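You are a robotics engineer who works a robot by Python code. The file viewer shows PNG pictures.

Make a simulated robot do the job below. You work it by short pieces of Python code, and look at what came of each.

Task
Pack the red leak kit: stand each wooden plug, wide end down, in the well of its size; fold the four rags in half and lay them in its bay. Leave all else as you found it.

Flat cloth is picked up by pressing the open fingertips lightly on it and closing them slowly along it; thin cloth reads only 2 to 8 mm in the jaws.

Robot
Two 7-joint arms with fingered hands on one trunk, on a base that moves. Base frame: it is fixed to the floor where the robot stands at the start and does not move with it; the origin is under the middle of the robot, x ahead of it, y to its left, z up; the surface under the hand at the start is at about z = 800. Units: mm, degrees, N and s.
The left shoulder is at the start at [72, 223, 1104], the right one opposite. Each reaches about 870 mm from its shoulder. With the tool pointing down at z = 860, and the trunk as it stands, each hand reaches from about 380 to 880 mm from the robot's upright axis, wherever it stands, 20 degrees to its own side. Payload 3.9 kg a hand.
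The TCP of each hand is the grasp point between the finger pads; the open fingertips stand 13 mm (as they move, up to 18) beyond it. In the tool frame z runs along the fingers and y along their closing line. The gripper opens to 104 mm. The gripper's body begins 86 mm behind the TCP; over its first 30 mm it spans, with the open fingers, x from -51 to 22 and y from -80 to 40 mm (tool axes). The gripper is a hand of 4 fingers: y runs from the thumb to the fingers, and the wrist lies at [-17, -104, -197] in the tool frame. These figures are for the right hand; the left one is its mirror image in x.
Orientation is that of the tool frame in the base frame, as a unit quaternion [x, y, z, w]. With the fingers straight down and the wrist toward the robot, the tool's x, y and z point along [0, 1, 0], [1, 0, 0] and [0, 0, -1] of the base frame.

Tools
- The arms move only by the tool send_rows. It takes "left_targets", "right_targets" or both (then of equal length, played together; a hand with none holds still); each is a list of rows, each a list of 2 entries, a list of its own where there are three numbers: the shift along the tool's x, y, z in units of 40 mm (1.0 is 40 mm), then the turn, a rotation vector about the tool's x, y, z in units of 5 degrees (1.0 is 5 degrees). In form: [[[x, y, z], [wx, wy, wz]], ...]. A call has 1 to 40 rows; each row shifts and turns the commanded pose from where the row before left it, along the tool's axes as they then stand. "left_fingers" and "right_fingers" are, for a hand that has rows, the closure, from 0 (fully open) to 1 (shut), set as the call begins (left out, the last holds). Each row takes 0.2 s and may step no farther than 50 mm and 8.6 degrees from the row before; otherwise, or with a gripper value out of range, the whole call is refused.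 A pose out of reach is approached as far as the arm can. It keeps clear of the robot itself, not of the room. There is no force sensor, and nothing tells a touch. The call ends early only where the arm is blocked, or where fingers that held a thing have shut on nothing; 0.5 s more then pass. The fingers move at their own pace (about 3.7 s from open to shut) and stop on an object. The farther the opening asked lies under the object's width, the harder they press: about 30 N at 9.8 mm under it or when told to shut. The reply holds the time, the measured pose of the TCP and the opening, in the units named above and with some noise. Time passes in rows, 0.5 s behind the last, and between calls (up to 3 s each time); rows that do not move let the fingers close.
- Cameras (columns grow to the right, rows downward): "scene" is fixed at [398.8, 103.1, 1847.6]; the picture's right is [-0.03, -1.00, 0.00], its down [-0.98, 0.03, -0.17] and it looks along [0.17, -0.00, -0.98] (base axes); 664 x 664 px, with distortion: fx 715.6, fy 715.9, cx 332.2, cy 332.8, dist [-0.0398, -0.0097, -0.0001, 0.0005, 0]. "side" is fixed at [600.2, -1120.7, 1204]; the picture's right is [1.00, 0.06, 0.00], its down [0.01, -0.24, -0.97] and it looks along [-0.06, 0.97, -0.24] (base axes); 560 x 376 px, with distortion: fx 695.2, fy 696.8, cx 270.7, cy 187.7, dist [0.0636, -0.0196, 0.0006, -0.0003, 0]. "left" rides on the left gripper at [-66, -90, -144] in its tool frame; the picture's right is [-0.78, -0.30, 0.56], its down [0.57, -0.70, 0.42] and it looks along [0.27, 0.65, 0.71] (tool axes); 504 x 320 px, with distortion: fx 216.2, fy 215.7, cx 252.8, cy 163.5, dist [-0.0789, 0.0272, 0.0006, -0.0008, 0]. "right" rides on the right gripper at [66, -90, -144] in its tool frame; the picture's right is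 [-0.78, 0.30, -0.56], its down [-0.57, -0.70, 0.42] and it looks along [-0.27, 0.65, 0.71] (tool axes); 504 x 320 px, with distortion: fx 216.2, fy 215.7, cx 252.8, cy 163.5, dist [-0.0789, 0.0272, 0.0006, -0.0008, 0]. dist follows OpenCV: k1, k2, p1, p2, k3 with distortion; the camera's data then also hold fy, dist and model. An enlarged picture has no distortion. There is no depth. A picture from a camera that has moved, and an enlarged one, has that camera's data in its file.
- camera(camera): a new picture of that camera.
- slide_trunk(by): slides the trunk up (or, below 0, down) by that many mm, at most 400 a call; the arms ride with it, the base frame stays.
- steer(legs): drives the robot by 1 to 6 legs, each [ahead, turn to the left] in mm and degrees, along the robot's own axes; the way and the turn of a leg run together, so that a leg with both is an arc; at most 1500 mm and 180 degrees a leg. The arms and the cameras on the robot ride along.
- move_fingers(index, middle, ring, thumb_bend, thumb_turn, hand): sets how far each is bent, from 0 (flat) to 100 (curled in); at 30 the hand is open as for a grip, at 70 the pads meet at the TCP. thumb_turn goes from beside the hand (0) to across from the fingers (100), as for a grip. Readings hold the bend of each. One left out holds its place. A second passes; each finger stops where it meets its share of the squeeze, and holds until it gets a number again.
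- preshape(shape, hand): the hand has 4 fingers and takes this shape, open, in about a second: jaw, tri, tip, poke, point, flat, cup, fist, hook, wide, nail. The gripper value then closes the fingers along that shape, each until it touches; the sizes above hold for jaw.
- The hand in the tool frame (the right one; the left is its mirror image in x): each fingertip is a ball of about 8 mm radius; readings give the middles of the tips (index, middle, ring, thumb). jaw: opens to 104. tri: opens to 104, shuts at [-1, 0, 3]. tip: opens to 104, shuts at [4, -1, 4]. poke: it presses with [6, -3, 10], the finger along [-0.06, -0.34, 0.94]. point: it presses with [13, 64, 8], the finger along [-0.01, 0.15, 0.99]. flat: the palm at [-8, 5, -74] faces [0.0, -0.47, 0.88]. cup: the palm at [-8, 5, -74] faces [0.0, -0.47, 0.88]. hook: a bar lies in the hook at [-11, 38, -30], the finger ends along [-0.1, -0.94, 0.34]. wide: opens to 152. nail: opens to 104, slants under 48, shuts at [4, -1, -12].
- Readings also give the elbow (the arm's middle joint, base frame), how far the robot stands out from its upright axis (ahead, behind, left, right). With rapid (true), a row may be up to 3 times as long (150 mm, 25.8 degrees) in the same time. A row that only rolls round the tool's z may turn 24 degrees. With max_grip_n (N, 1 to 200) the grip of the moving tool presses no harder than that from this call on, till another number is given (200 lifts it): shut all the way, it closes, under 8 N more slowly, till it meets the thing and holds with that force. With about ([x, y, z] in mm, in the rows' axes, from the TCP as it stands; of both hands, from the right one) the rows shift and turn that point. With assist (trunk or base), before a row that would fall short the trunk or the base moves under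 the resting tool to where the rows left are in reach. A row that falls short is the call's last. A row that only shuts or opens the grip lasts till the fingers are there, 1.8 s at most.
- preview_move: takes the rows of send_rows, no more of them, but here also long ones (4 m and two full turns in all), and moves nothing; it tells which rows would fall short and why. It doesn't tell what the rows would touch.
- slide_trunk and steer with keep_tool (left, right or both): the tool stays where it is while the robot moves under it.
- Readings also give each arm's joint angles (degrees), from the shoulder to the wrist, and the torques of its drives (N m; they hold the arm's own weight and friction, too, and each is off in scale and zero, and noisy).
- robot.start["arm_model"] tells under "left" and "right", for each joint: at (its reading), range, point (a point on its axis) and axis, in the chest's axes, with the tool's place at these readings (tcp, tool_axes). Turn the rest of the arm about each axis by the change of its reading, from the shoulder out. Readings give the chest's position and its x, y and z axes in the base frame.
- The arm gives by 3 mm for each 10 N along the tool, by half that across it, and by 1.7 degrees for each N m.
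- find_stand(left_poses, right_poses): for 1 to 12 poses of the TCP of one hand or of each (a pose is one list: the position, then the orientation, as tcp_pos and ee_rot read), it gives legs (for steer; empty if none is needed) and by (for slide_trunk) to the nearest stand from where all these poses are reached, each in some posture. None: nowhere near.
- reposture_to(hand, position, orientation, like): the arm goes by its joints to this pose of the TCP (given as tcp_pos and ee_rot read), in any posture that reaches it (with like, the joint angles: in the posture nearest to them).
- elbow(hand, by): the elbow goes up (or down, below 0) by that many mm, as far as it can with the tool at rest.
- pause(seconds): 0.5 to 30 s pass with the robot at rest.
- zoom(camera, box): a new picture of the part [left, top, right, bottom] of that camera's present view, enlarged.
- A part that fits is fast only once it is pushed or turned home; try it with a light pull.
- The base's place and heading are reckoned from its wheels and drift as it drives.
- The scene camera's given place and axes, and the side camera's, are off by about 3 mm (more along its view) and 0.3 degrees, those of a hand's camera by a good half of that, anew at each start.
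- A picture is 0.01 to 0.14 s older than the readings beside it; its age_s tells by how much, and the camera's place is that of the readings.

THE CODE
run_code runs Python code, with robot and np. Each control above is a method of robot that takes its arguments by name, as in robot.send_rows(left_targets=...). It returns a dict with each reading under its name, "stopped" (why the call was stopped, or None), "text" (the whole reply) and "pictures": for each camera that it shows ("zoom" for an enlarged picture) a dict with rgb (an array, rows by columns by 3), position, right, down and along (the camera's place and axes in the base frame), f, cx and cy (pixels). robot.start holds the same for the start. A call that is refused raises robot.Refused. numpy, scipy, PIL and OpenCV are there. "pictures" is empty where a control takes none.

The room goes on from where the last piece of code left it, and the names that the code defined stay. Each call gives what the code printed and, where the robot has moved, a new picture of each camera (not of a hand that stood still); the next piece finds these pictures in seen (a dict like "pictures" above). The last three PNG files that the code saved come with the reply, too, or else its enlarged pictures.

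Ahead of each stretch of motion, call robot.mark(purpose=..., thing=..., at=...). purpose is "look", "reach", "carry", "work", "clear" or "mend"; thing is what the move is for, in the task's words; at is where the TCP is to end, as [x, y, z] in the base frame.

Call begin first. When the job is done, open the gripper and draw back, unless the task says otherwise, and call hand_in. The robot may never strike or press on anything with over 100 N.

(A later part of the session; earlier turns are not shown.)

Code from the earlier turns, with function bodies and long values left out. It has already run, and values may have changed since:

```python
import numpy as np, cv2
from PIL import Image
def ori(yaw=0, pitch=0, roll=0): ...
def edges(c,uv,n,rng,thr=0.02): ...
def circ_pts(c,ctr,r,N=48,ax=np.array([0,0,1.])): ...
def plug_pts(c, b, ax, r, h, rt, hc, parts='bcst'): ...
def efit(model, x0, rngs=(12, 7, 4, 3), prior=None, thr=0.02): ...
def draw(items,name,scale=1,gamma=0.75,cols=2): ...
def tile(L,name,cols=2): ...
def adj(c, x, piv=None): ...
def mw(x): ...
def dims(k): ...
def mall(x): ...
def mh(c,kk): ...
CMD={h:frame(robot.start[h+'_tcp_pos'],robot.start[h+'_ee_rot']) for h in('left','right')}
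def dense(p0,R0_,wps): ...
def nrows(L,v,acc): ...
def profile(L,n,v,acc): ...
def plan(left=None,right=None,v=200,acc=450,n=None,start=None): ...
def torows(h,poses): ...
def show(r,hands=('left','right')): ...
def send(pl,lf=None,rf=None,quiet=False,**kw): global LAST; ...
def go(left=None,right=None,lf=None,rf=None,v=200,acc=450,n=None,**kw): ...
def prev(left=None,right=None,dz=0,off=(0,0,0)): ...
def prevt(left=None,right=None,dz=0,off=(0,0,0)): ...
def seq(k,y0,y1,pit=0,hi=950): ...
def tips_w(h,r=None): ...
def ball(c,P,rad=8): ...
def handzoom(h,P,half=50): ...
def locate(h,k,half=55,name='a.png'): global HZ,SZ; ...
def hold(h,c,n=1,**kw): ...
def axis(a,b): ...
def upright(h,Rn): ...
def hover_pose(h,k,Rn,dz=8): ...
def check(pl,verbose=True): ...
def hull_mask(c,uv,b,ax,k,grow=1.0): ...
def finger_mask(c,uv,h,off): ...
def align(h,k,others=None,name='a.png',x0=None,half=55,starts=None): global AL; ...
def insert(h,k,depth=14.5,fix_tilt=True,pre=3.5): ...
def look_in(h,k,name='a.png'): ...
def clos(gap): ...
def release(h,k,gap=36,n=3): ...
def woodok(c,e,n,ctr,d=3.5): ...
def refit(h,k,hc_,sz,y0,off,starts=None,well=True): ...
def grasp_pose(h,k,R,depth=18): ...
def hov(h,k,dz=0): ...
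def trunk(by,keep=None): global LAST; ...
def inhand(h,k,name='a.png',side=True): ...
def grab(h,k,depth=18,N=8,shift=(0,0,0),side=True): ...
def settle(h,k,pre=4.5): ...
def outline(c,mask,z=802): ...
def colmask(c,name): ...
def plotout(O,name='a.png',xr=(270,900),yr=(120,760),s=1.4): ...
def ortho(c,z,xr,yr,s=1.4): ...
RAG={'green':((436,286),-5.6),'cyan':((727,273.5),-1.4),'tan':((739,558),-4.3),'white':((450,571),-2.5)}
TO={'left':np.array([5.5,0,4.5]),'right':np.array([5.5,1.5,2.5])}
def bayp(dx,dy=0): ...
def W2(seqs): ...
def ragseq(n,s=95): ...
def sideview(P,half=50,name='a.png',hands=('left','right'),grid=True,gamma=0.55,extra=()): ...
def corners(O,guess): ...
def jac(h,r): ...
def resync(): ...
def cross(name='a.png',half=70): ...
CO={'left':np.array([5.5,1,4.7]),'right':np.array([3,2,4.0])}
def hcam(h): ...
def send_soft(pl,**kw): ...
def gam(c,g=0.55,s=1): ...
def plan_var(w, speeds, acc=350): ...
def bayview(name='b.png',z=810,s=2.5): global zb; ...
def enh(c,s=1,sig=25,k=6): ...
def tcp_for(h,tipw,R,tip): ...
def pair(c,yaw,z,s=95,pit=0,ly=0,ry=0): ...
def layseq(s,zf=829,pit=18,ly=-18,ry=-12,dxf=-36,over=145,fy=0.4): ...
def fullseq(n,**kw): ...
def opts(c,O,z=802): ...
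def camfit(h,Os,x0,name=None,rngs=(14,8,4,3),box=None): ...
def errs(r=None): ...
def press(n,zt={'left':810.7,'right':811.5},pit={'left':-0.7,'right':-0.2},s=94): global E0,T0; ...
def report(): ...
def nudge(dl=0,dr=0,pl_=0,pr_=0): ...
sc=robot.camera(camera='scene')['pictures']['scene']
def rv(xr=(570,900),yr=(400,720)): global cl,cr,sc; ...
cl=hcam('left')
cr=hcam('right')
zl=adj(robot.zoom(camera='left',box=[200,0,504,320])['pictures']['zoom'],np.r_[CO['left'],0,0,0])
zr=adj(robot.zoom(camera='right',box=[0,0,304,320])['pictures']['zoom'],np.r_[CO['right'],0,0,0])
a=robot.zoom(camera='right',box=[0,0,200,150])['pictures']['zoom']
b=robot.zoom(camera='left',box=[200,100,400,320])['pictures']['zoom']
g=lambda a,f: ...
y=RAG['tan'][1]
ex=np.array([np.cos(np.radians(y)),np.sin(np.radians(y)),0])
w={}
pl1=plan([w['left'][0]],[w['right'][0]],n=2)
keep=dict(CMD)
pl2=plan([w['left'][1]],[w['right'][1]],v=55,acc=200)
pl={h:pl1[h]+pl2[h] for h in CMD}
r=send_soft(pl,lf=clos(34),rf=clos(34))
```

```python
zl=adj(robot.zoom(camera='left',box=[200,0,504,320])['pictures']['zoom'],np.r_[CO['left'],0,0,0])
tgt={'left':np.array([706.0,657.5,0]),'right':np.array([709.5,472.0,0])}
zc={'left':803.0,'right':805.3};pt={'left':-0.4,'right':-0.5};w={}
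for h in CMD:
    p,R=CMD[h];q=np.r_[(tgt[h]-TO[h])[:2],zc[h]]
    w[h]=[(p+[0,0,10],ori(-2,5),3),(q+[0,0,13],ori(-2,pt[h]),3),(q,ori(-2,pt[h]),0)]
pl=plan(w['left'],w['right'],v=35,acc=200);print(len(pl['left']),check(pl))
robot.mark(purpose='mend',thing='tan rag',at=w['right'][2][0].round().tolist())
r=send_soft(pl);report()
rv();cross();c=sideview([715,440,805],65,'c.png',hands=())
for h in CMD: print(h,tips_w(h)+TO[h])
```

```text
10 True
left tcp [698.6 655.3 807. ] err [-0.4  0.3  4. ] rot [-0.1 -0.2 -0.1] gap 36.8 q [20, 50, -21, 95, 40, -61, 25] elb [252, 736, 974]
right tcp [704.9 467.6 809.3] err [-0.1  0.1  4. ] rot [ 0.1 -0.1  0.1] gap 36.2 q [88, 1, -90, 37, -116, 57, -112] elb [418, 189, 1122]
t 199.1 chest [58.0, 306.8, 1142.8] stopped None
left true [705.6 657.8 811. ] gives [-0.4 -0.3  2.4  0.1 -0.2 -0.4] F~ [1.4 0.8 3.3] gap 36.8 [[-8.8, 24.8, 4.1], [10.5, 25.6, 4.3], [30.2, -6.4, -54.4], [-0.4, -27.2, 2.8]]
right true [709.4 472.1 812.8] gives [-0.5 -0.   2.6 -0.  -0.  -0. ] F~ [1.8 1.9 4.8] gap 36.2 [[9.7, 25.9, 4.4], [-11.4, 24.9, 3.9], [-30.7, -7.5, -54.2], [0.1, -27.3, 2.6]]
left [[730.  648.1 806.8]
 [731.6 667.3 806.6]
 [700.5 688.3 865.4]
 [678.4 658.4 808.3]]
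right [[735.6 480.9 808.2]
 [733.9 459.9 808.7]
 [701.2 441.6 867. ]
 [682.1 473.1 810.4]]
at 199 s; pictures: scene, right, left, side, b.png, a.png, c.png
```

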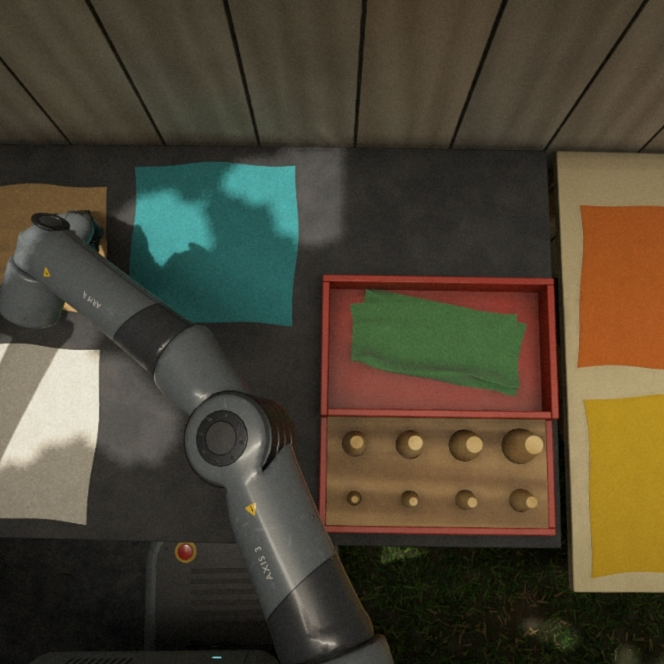

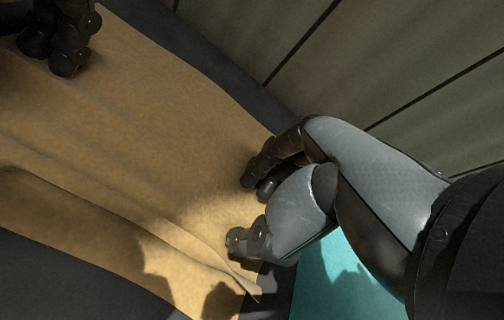

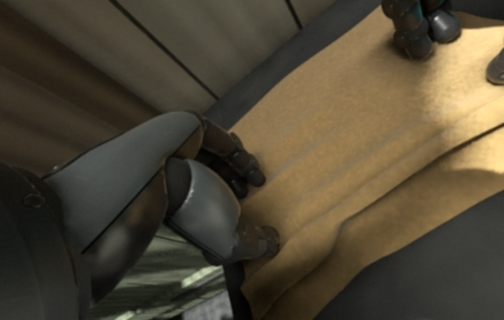

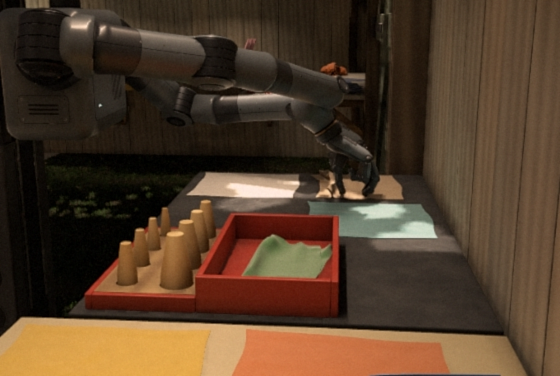

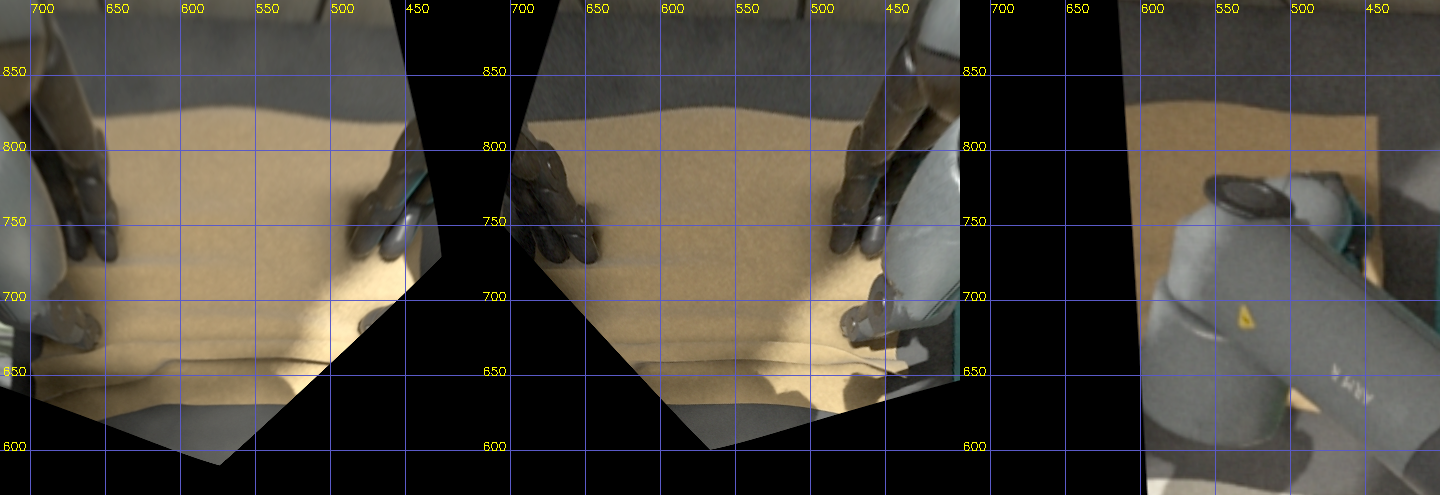

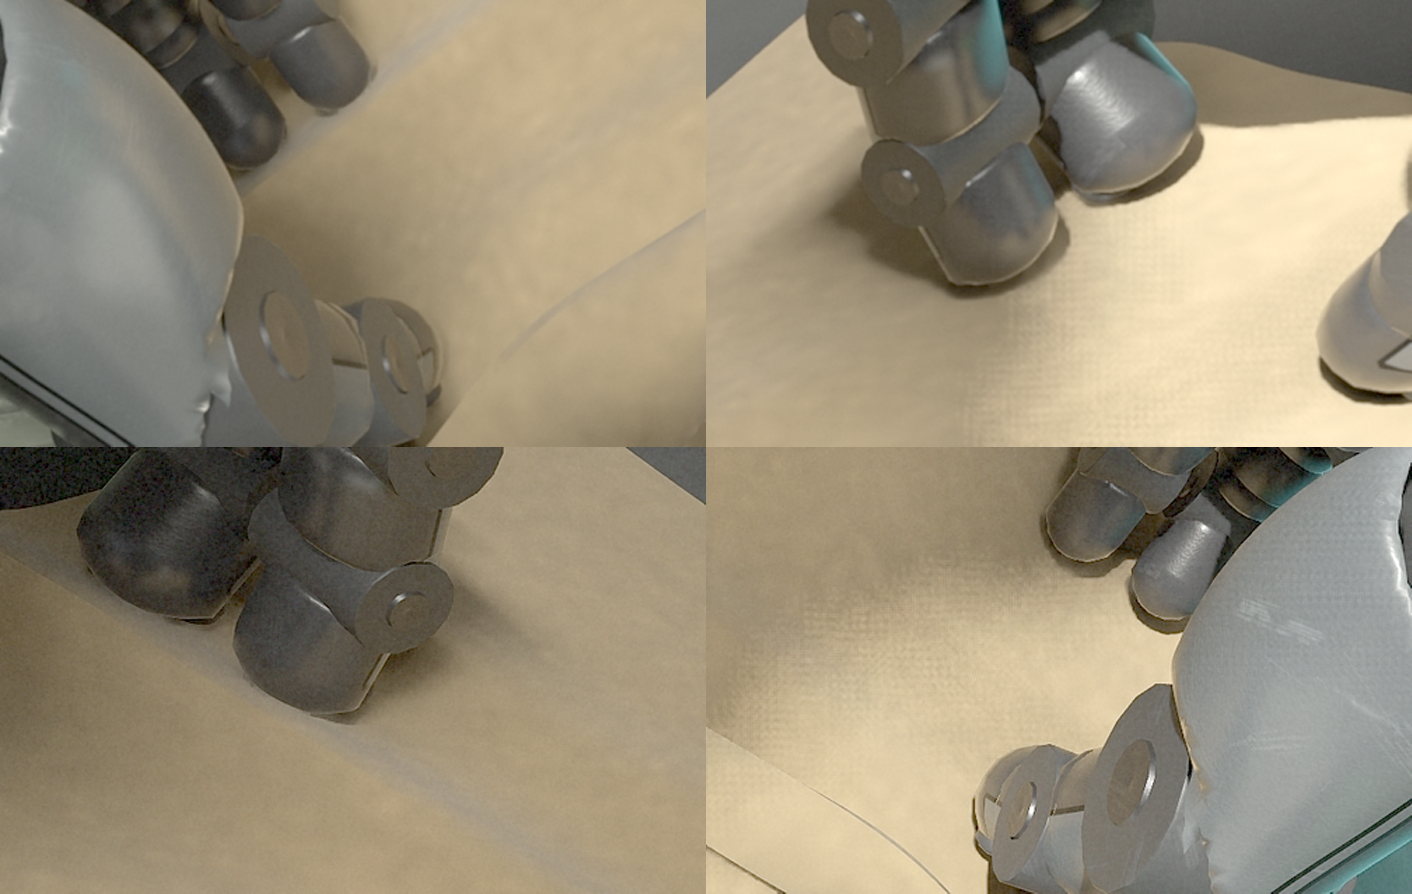

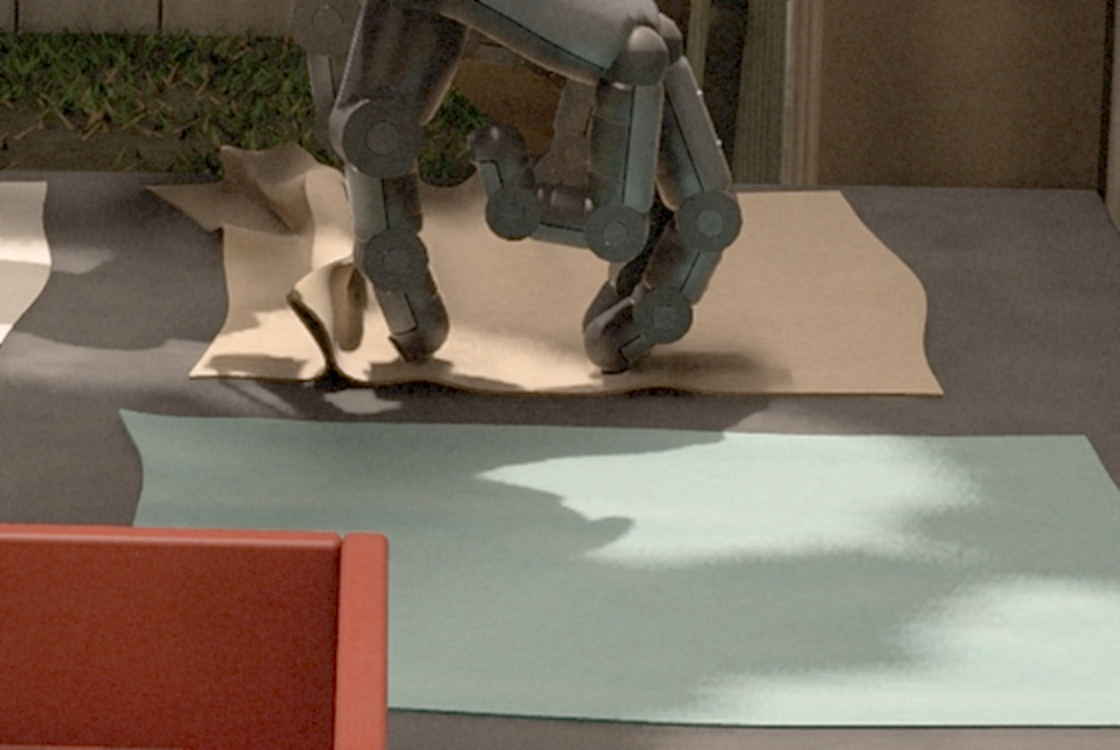

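```python
w={}
for h,d in(('left',5),('right',9)):
    p,R=CMD[h];q=p+[-d,0,0]
    w[h]=[(p+[0,0,8],R,0),(q+[0,0,8],R,0),(q,R,0)]
pl={h:[(w[h][0][0]-[0,0,3],w[h][0][1]),w[h][0][:2],w[h][1][:2],(w[h][1][0]-[0,0,3],w[h][1][1]),w[h][2][:2]] for h in w}
robot.mark(purpose='mend',thing='tan rag',at=w['right'][2][0].round().tolist())
r=send_soft(pl);report()
rv();c=sideview([715,440,805],65,'c.png',hands=())
for h in CMD: print(h,tips_w(h)+TO[h])
```

```text
left tcp [693.4 655.2 806.9] err [-0.6  0.2  3.9] rot [-0.  -0.2 -0.1] gap 36.8 q [19, 51, -21, 96, 39, -61, 25] elb [247, 738, 974]
right tcp [696.4 467.6 809.3] err [0.4 0.1 4. ] rot [ 0.1 -0.2 -0.1] gap 36.2 q [89, 2, -91, 41, -116, 58, -109] elb [421, 184, 1126]
t 200.5 chest [58.2, 306.6, 1142.8] stopped None
left true [700.4 657.7 810.9] gives [-0.6 -0.4  2.3  0.2 -0.3 -0.4] F~ [2.9 0.9 2.4] gap 36.8 [[-8.8, 24.8, 4.1], [10.5, 25.6, 4.3], [30.2, -6.4, -54.4], [0.6, -25.8, 3.4]]
right true [700.9 472.1 812.8] gives [-0.  -0.   2.6  0.1 -0.1 -0.2] F~ [1.9 0.7 4.4] gap 36.2 [[8.8, 24.8, 4.0], [-11.0, 26.0, 3.7], [-30.7, -7.5, -54.2], [0.1, -25.2, 3.3]]
left [[724.8 648.  806.7]
 [726.4 667.3 806.5]
 [695.3 688.1 865.3]
 [674.6 659.2 807.6]]
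right [[726.  480.  808.7]
 [726.5 460.2 808.9]
 [692.6 441.5 867. ]
 [675.7 473.1 809.6]]
at 200 s; pictures: scene, right, left, side, b.png, c.png
```

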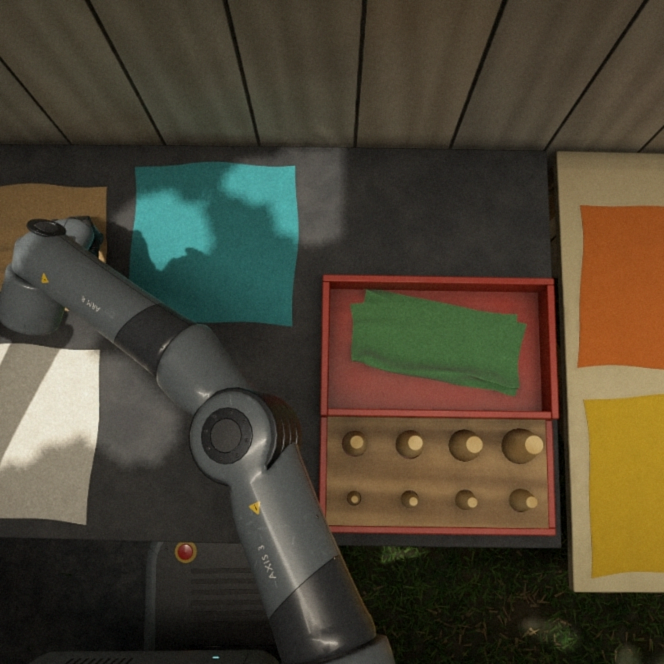

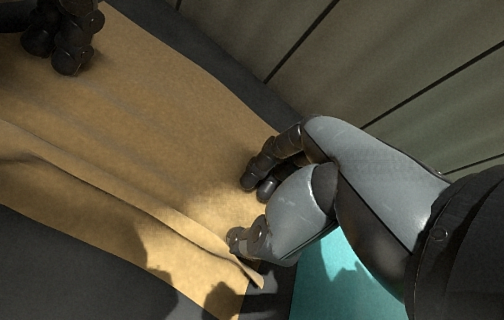

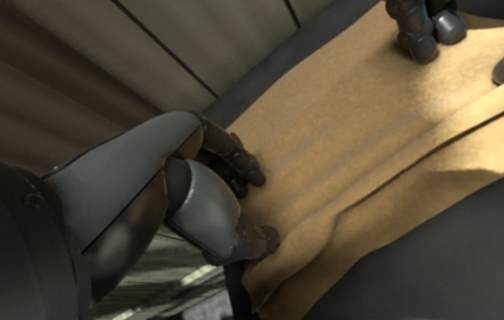

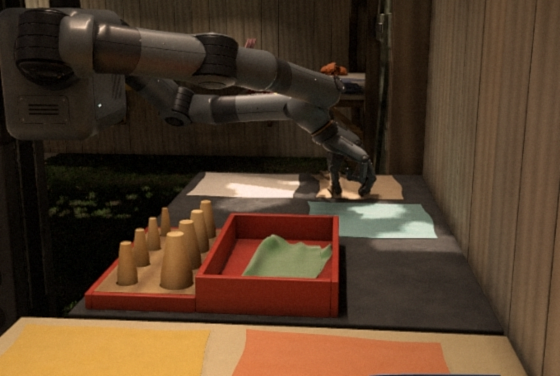

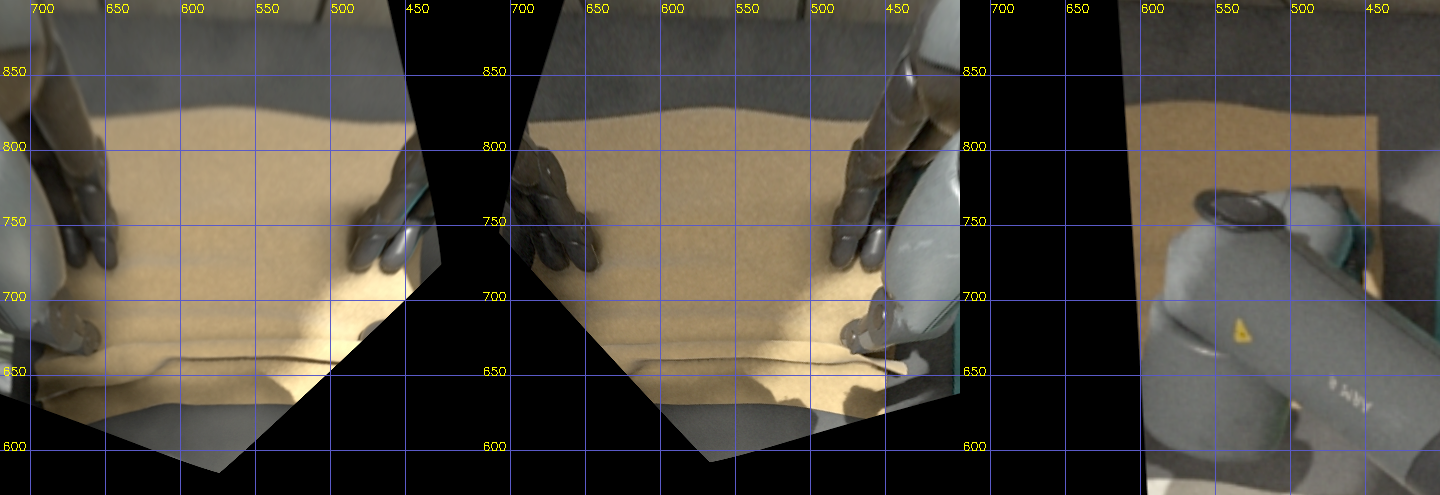

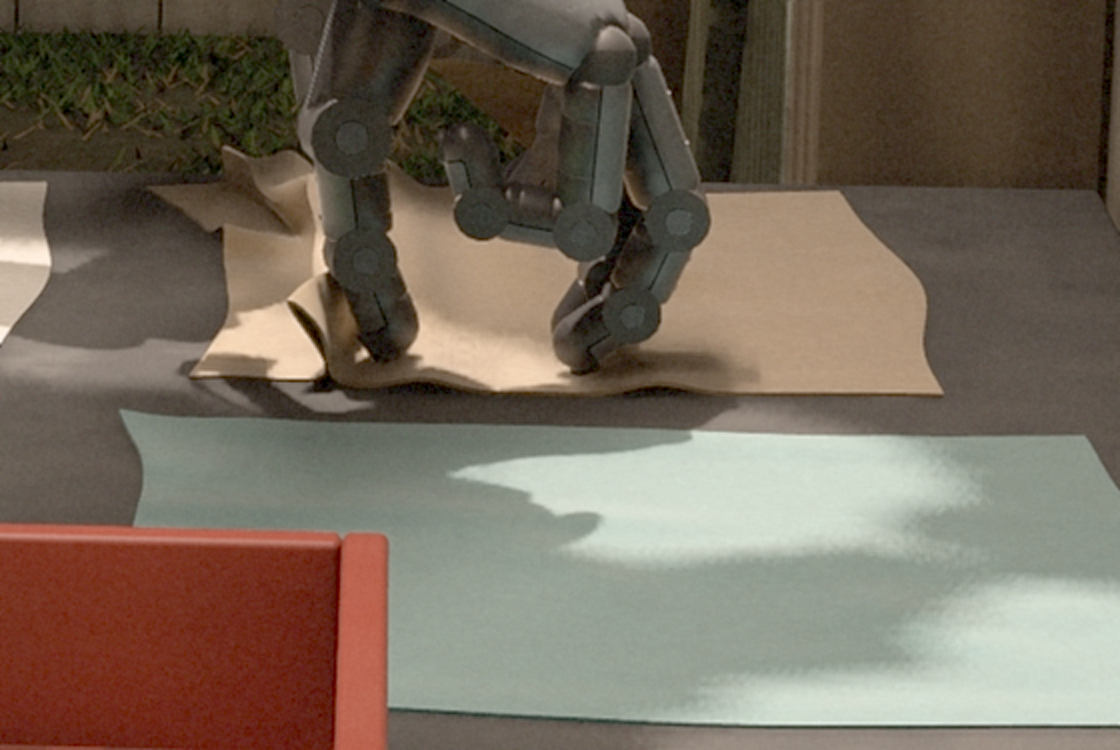

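```python
robot.mark(purpose='work',thing='tan rag',at=CMD['right'][0].round().tolist())
r=send_soft({h:[CMD[h]]*7 for h in CMD},lf=1.0,rf=1.0,max_grip_n=20);report()
rv();cross();c=sideview([715,440,805],65,'c.png',hands=())
```

```text
left tcp [693.5 653.4 806.8] err [-0.5 -1.6  3.8] rot [-0.1 -0.2 -0.3] gap 1.7 q [19, 51, -21, 96, 39, -61, 25] elb [247, 738, 974]
right tcp [696.4 467.  808.3] err [ 0.4 -0.5  3. ] rot [ 0.1 -0.1 -0.3] gap 4.9 q [89, 2, -91, 41, -116, 58, -109] elb [421, 184, 1125]
t 204.1 chest [58.5, 306.3, 1142.5] stopped None
left true [700.5 655.9 810.8] gives [-0.5 -2.2  2.2  0.1 -0.2 -0.5] F~ [ 0.7 -3.   4.2] gap 1.7 [[-7.0, 0.9, 2.6], [11.5, 9.0, 0.5], [29.9, -5.4, -64.8], [2.8, -3.9, -0.3]]
right true [700.9 471.5 811.8] gives [-0.  -0.6  1.6 -0.  -0.  -0.4] F~ [2.9 0.5 2.5] gap 4.9 [[7.7, 14.6, 3.0], [-10.8, 3.3, 0.9], [-30.0, -4.9, -63.7], [1.6, 7.6, -3.0]]
at 204 s; pictures: scene, right, left, side, b.png, a.png, c.png
```

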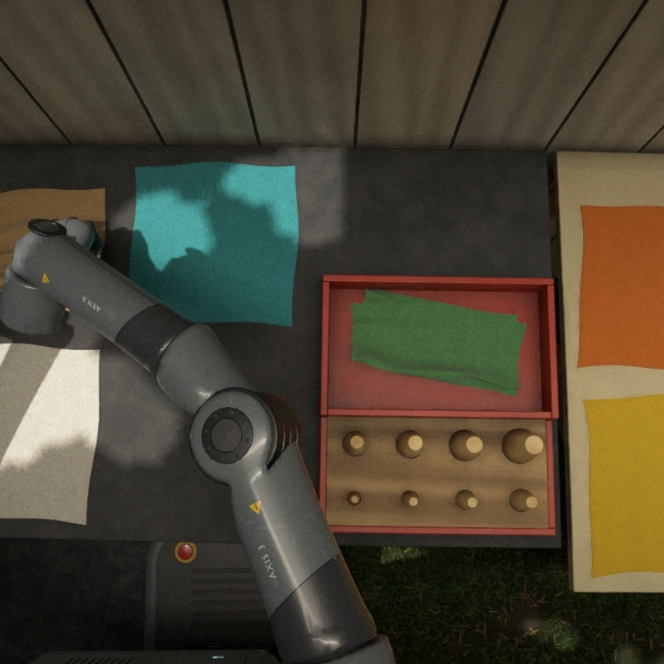

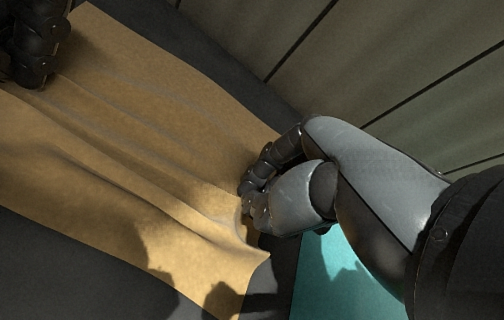

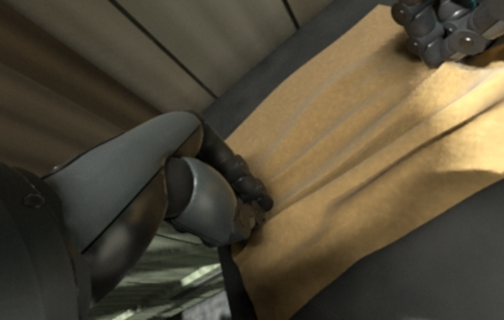

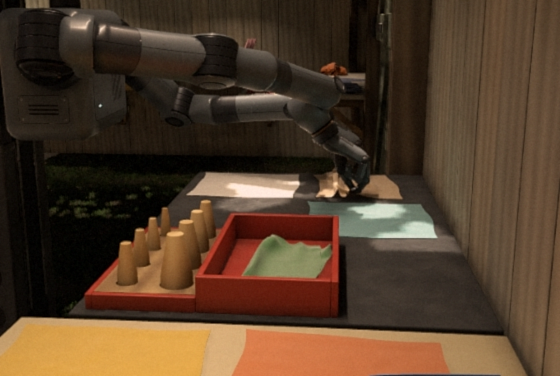

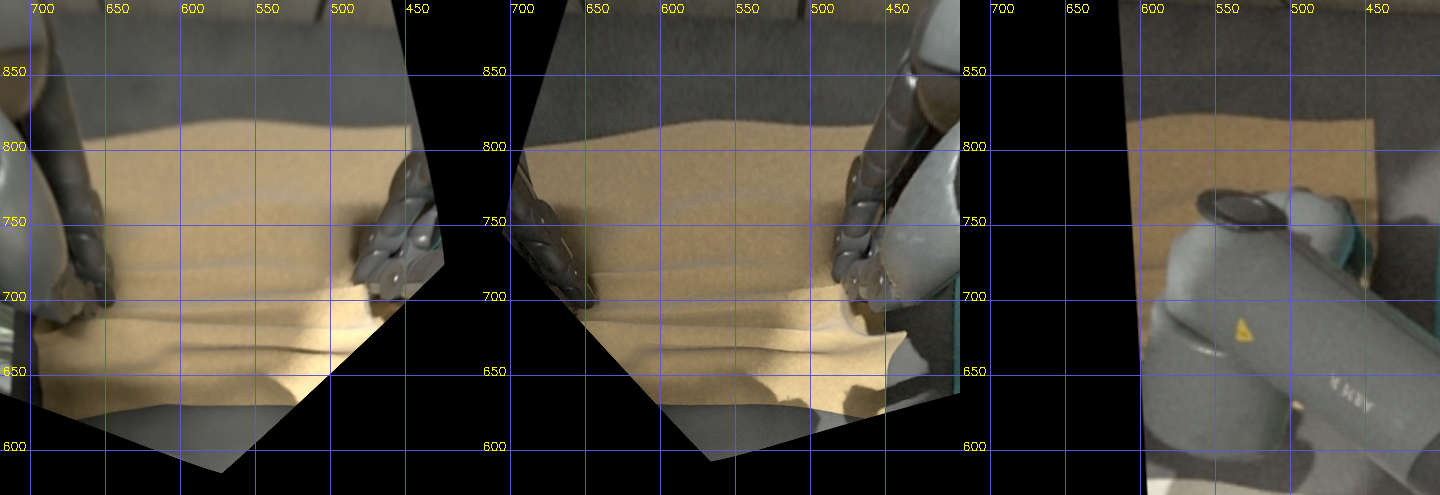

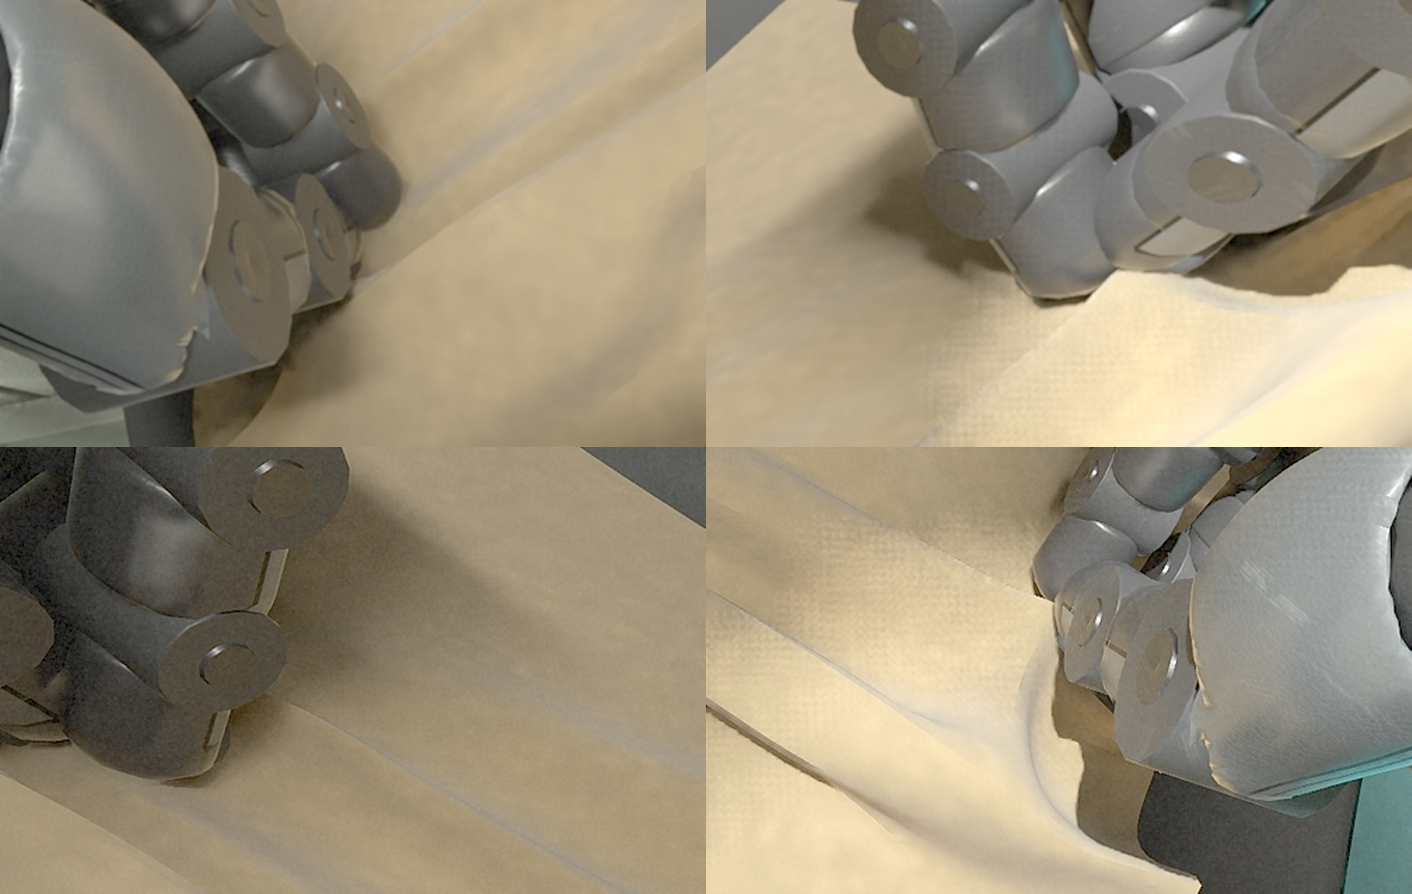

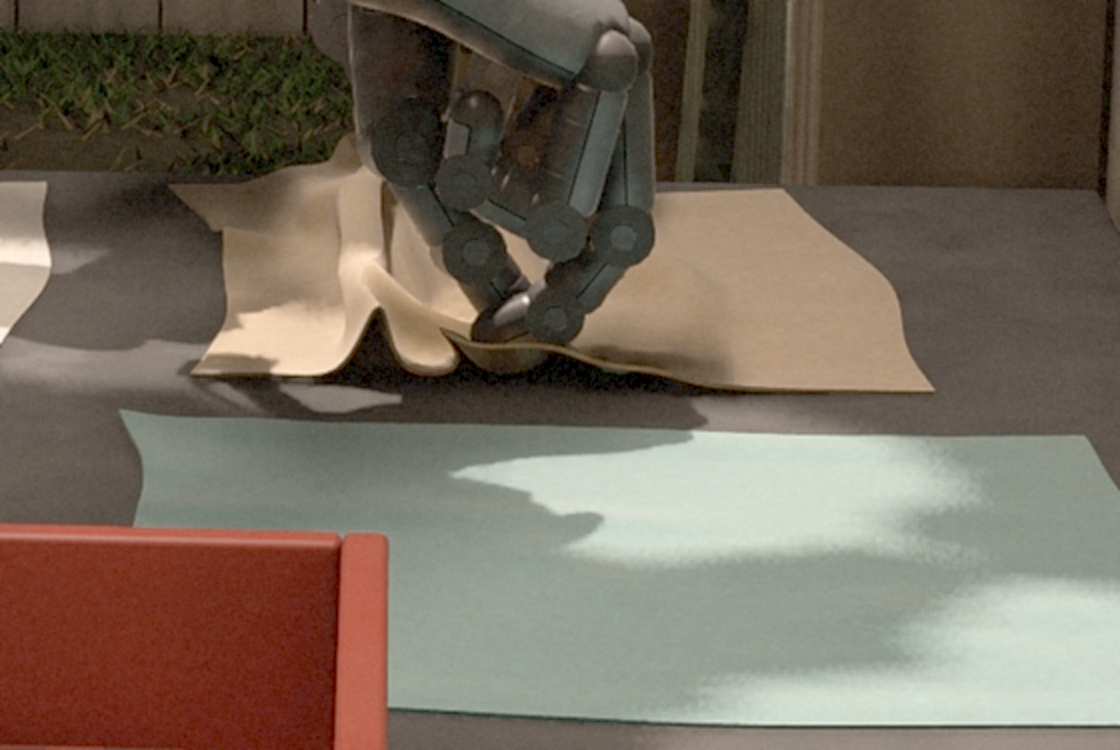

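```python
w={h:[(CMD[h][0]+[0,0,30],CMD[h][1],0)] for h in CMD}
robot.mark(purpose='carry',thing='tan rag',at=w['right'][0][0].round().tolist())
r=send_soft(plan(w['left'],w['right'],v=40,acc=150));report()
rv();cross();c=sideview([715,440,815],65,'c.png',hands=())
```

```text
t: 205.6
left_tcp_pos: [694.3, 654.6, 833.6]
left_ee_rot: [0.72, 0.694, -0.003, -0.002]
left_finger_gap: 0.8
left_shape: tri
left_bend: [71.0, 71.0, 100.0, 71.0, 100.0]
left_fingertips: [[-7.0, 0.9, 2.6], [11.5, 7.3, -0.4], [29.9, -5.4, -64.8], [4.0, -2.1, 0.3]]
left_joint angles: [20.3, 52.1, -19.3, 98.5, 41.3, -64.8, 25.4]
left_joint torques: [9.69, 11.34, 7.78, 6.34, -0.68, 0.44, 0.0]
left_elbow: [251.0, 743.0, 981.9]
right_tcp_pos: [696.3, 466.6, 834.9]
right_ee_rot: [0.72, 0.694, -0.004, -0.004]
right_finger_gap: 0.0
right_shape: tri
right_bend: [67.0, 71.0, 95.0, 70.0, 100.0]
right_fingertips: [[8.0, 10.2, 5.1], [-11.3, 1.5, 4.2], [-29.7, -7.7, -53.7], [1.1, -1.4, 1.8]]
right_joint angles: [91.3, 4.8, -89.9, 44.3, -114.5, 60.0, -109.3]
right_joint torques: [19.7, 5.53, 4.47, -2.02, 0.11, -0.53, 0.14]
right_elbow: [425.0, 176.1, 1142.0]
left joints allow a turn about the tool's z of: [100.0, -20.0]
right joints allow a turn about the tool's z of: [20.0, -40.0]
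trunk travel left (down, up): [-595.0, 345.0]
robot x, y, heading: [58.2, 310.3, -0.4]
stands out: [690.0, 240.0, 520.0, 300.0]
chest position: [59.6, 307.0, 1142.5]
chest axes: [[1.0, -0.0085, -0.0001], [0.0085, 1.0, -0.0001], [0.0001, 0.0001, 1.0]]
stopped in row 6 (right hand): the held thing left the tool; the commanded pose is now the measured one
left tcp [694.3 654.6 833.6] err [ 0.3 -0.4  0.6] rot [-0.1  0.  -0.1] gap 0.8 q [20, 52, -19, 98, 41, -65, 25] elb [251, 743, 982]
right tcp [696.3 466.6 834.9] err [ 0.3 -0.9 -0.4] rot [-0.   0.1 -0.1] gap 0.0 q [91, 5, -90, 44, -114, 60, -109] elb [425, 176, 1142]
t 205.6 chest [59.6, 307.0, 1142.5] stopped stopped in row 6 (right hand): the held thing left the tool; the commanded pose is now the measured one
left true [701.3 657.1 837.6] gives [ 0.  -0.6 -1.6  0.2 -0.1 -0.3] F~ [ 3.9 -0.7 -2. ] gap 0.8 [[-7.0, 0.9, 2.6], [11.5, 7.3, -0.4], [29.9, -5.4, -64.8], [4.0, -2.1, 0.3]]
right true [700.8 471.1 838.4] gives [-0.4 -0.1 -1.4 -0.1  0.1 -0.1] F~ [ 1.  -0.3 -2.3] gap 0.0 [[8.0, 10.2, 5.1], [-11.3, 1.5, 4.2], [-29.7, -7.7, -53.7], [1.1, -1.4, 1.8]]
at 206 s; pictures: scene, right, left, side, b.png, a.png, c.png
```

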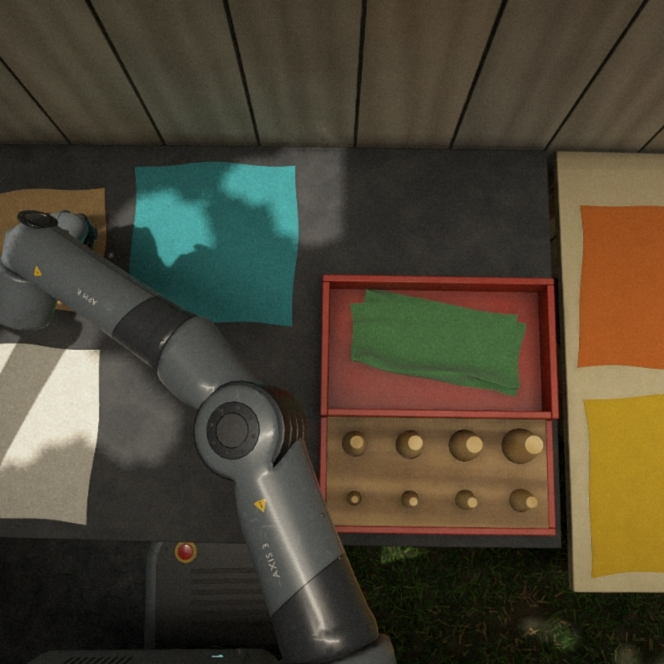

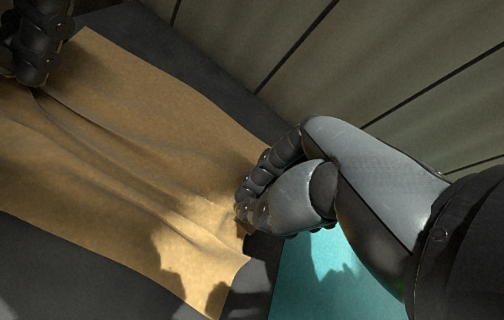

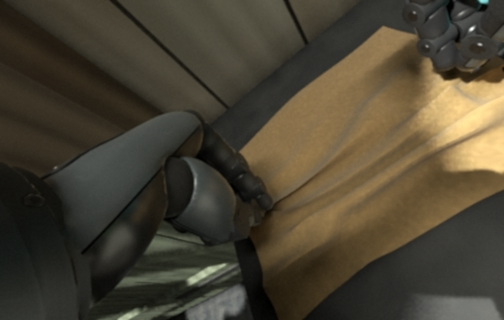

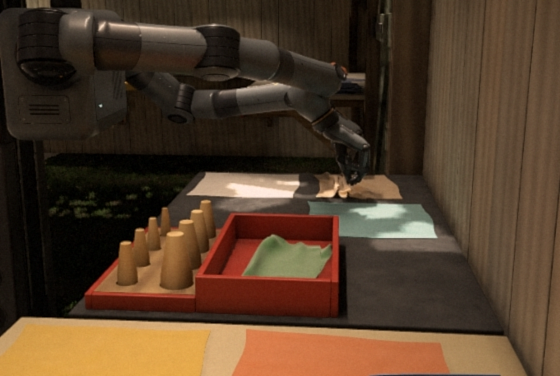

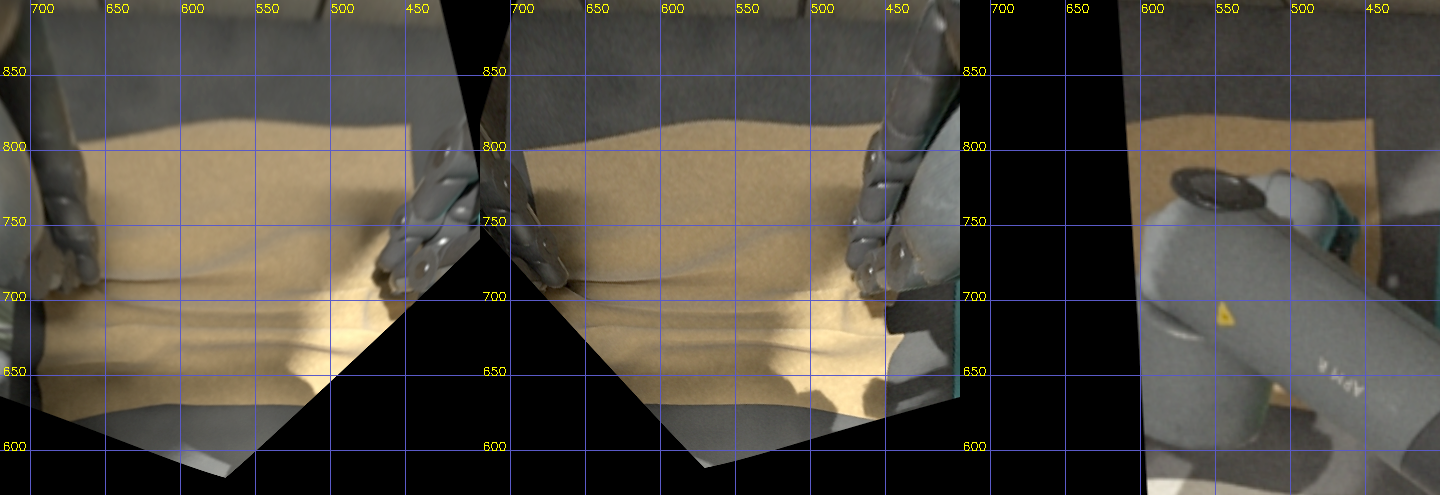

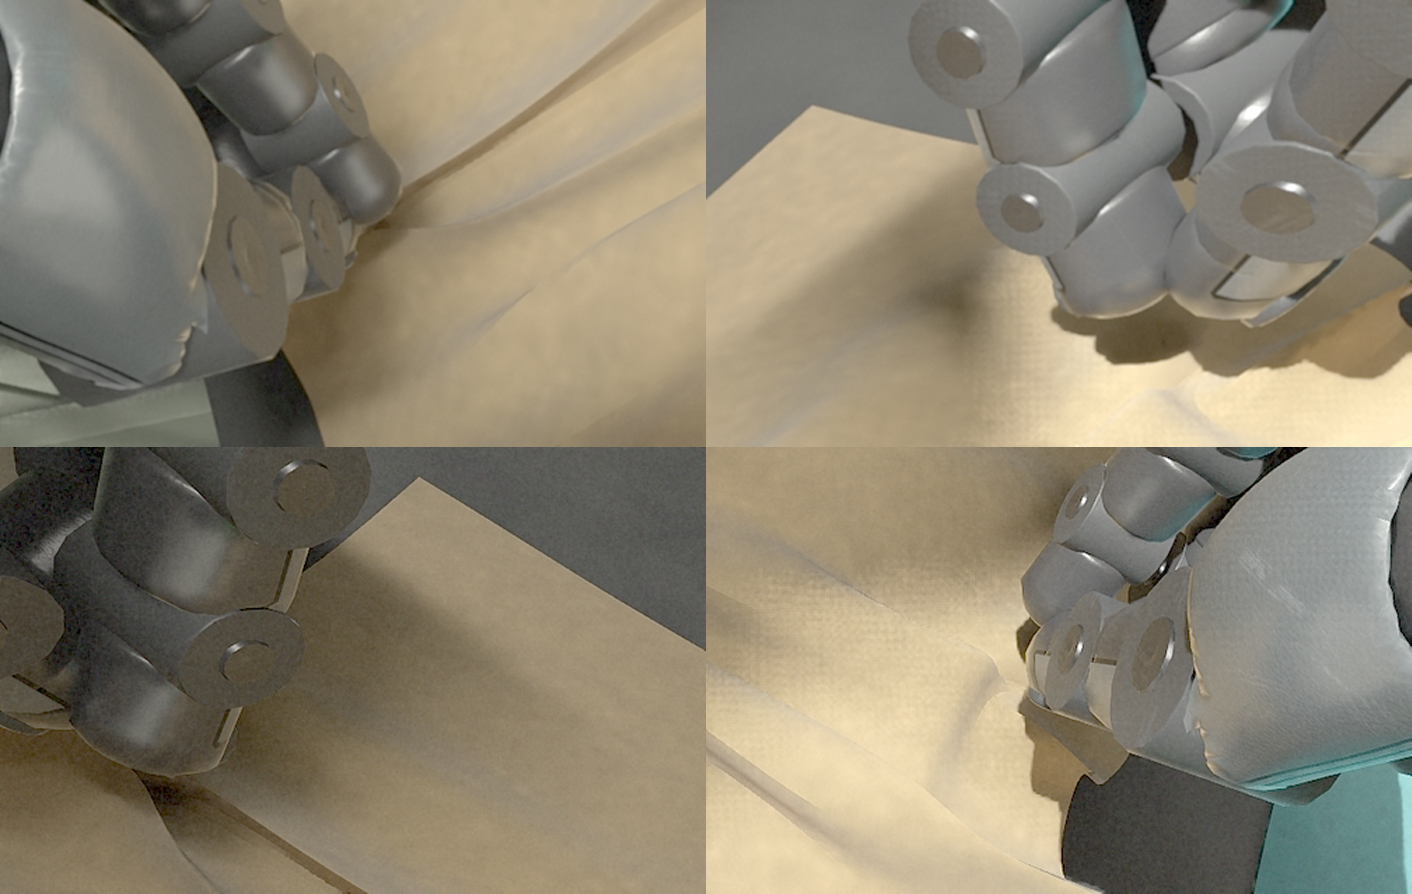

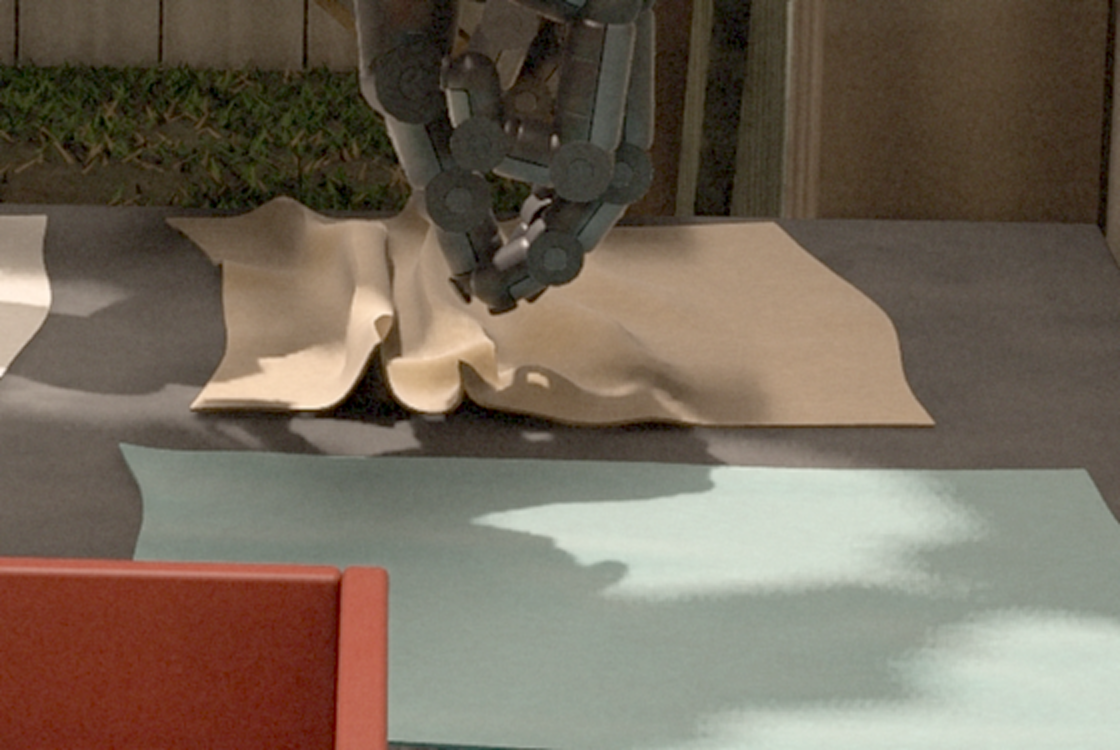

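```python
zl=adj(robot.zoom(camera='left',box=[340,0,504,190])['pictures']['zoom'],np.r_[CO['left'],0,0,0])
zr=adj(robot.zoom(camera='right',box=[120,110,320,320])['pictures']['zoom'],np.r_[CO['right'],0,0,0])
zr2=adj(robot.zoom(camera='right',box=[0,10,170,200])['pictures']['zoom'],np.r_[CO['right'],0,0,0])
Image.fromarray(np.hstack([ortho(c,805,(610,840),(420,580),4) for c in(zl,zr)])).save('b.png')
Image.fromarray(g(zr2,2.4)).save('a.png')
c=sideview([705,450,812],38,'c.png',hands=())
```

```text
at 206 s; pictures: b.png, a.png, c.png
```

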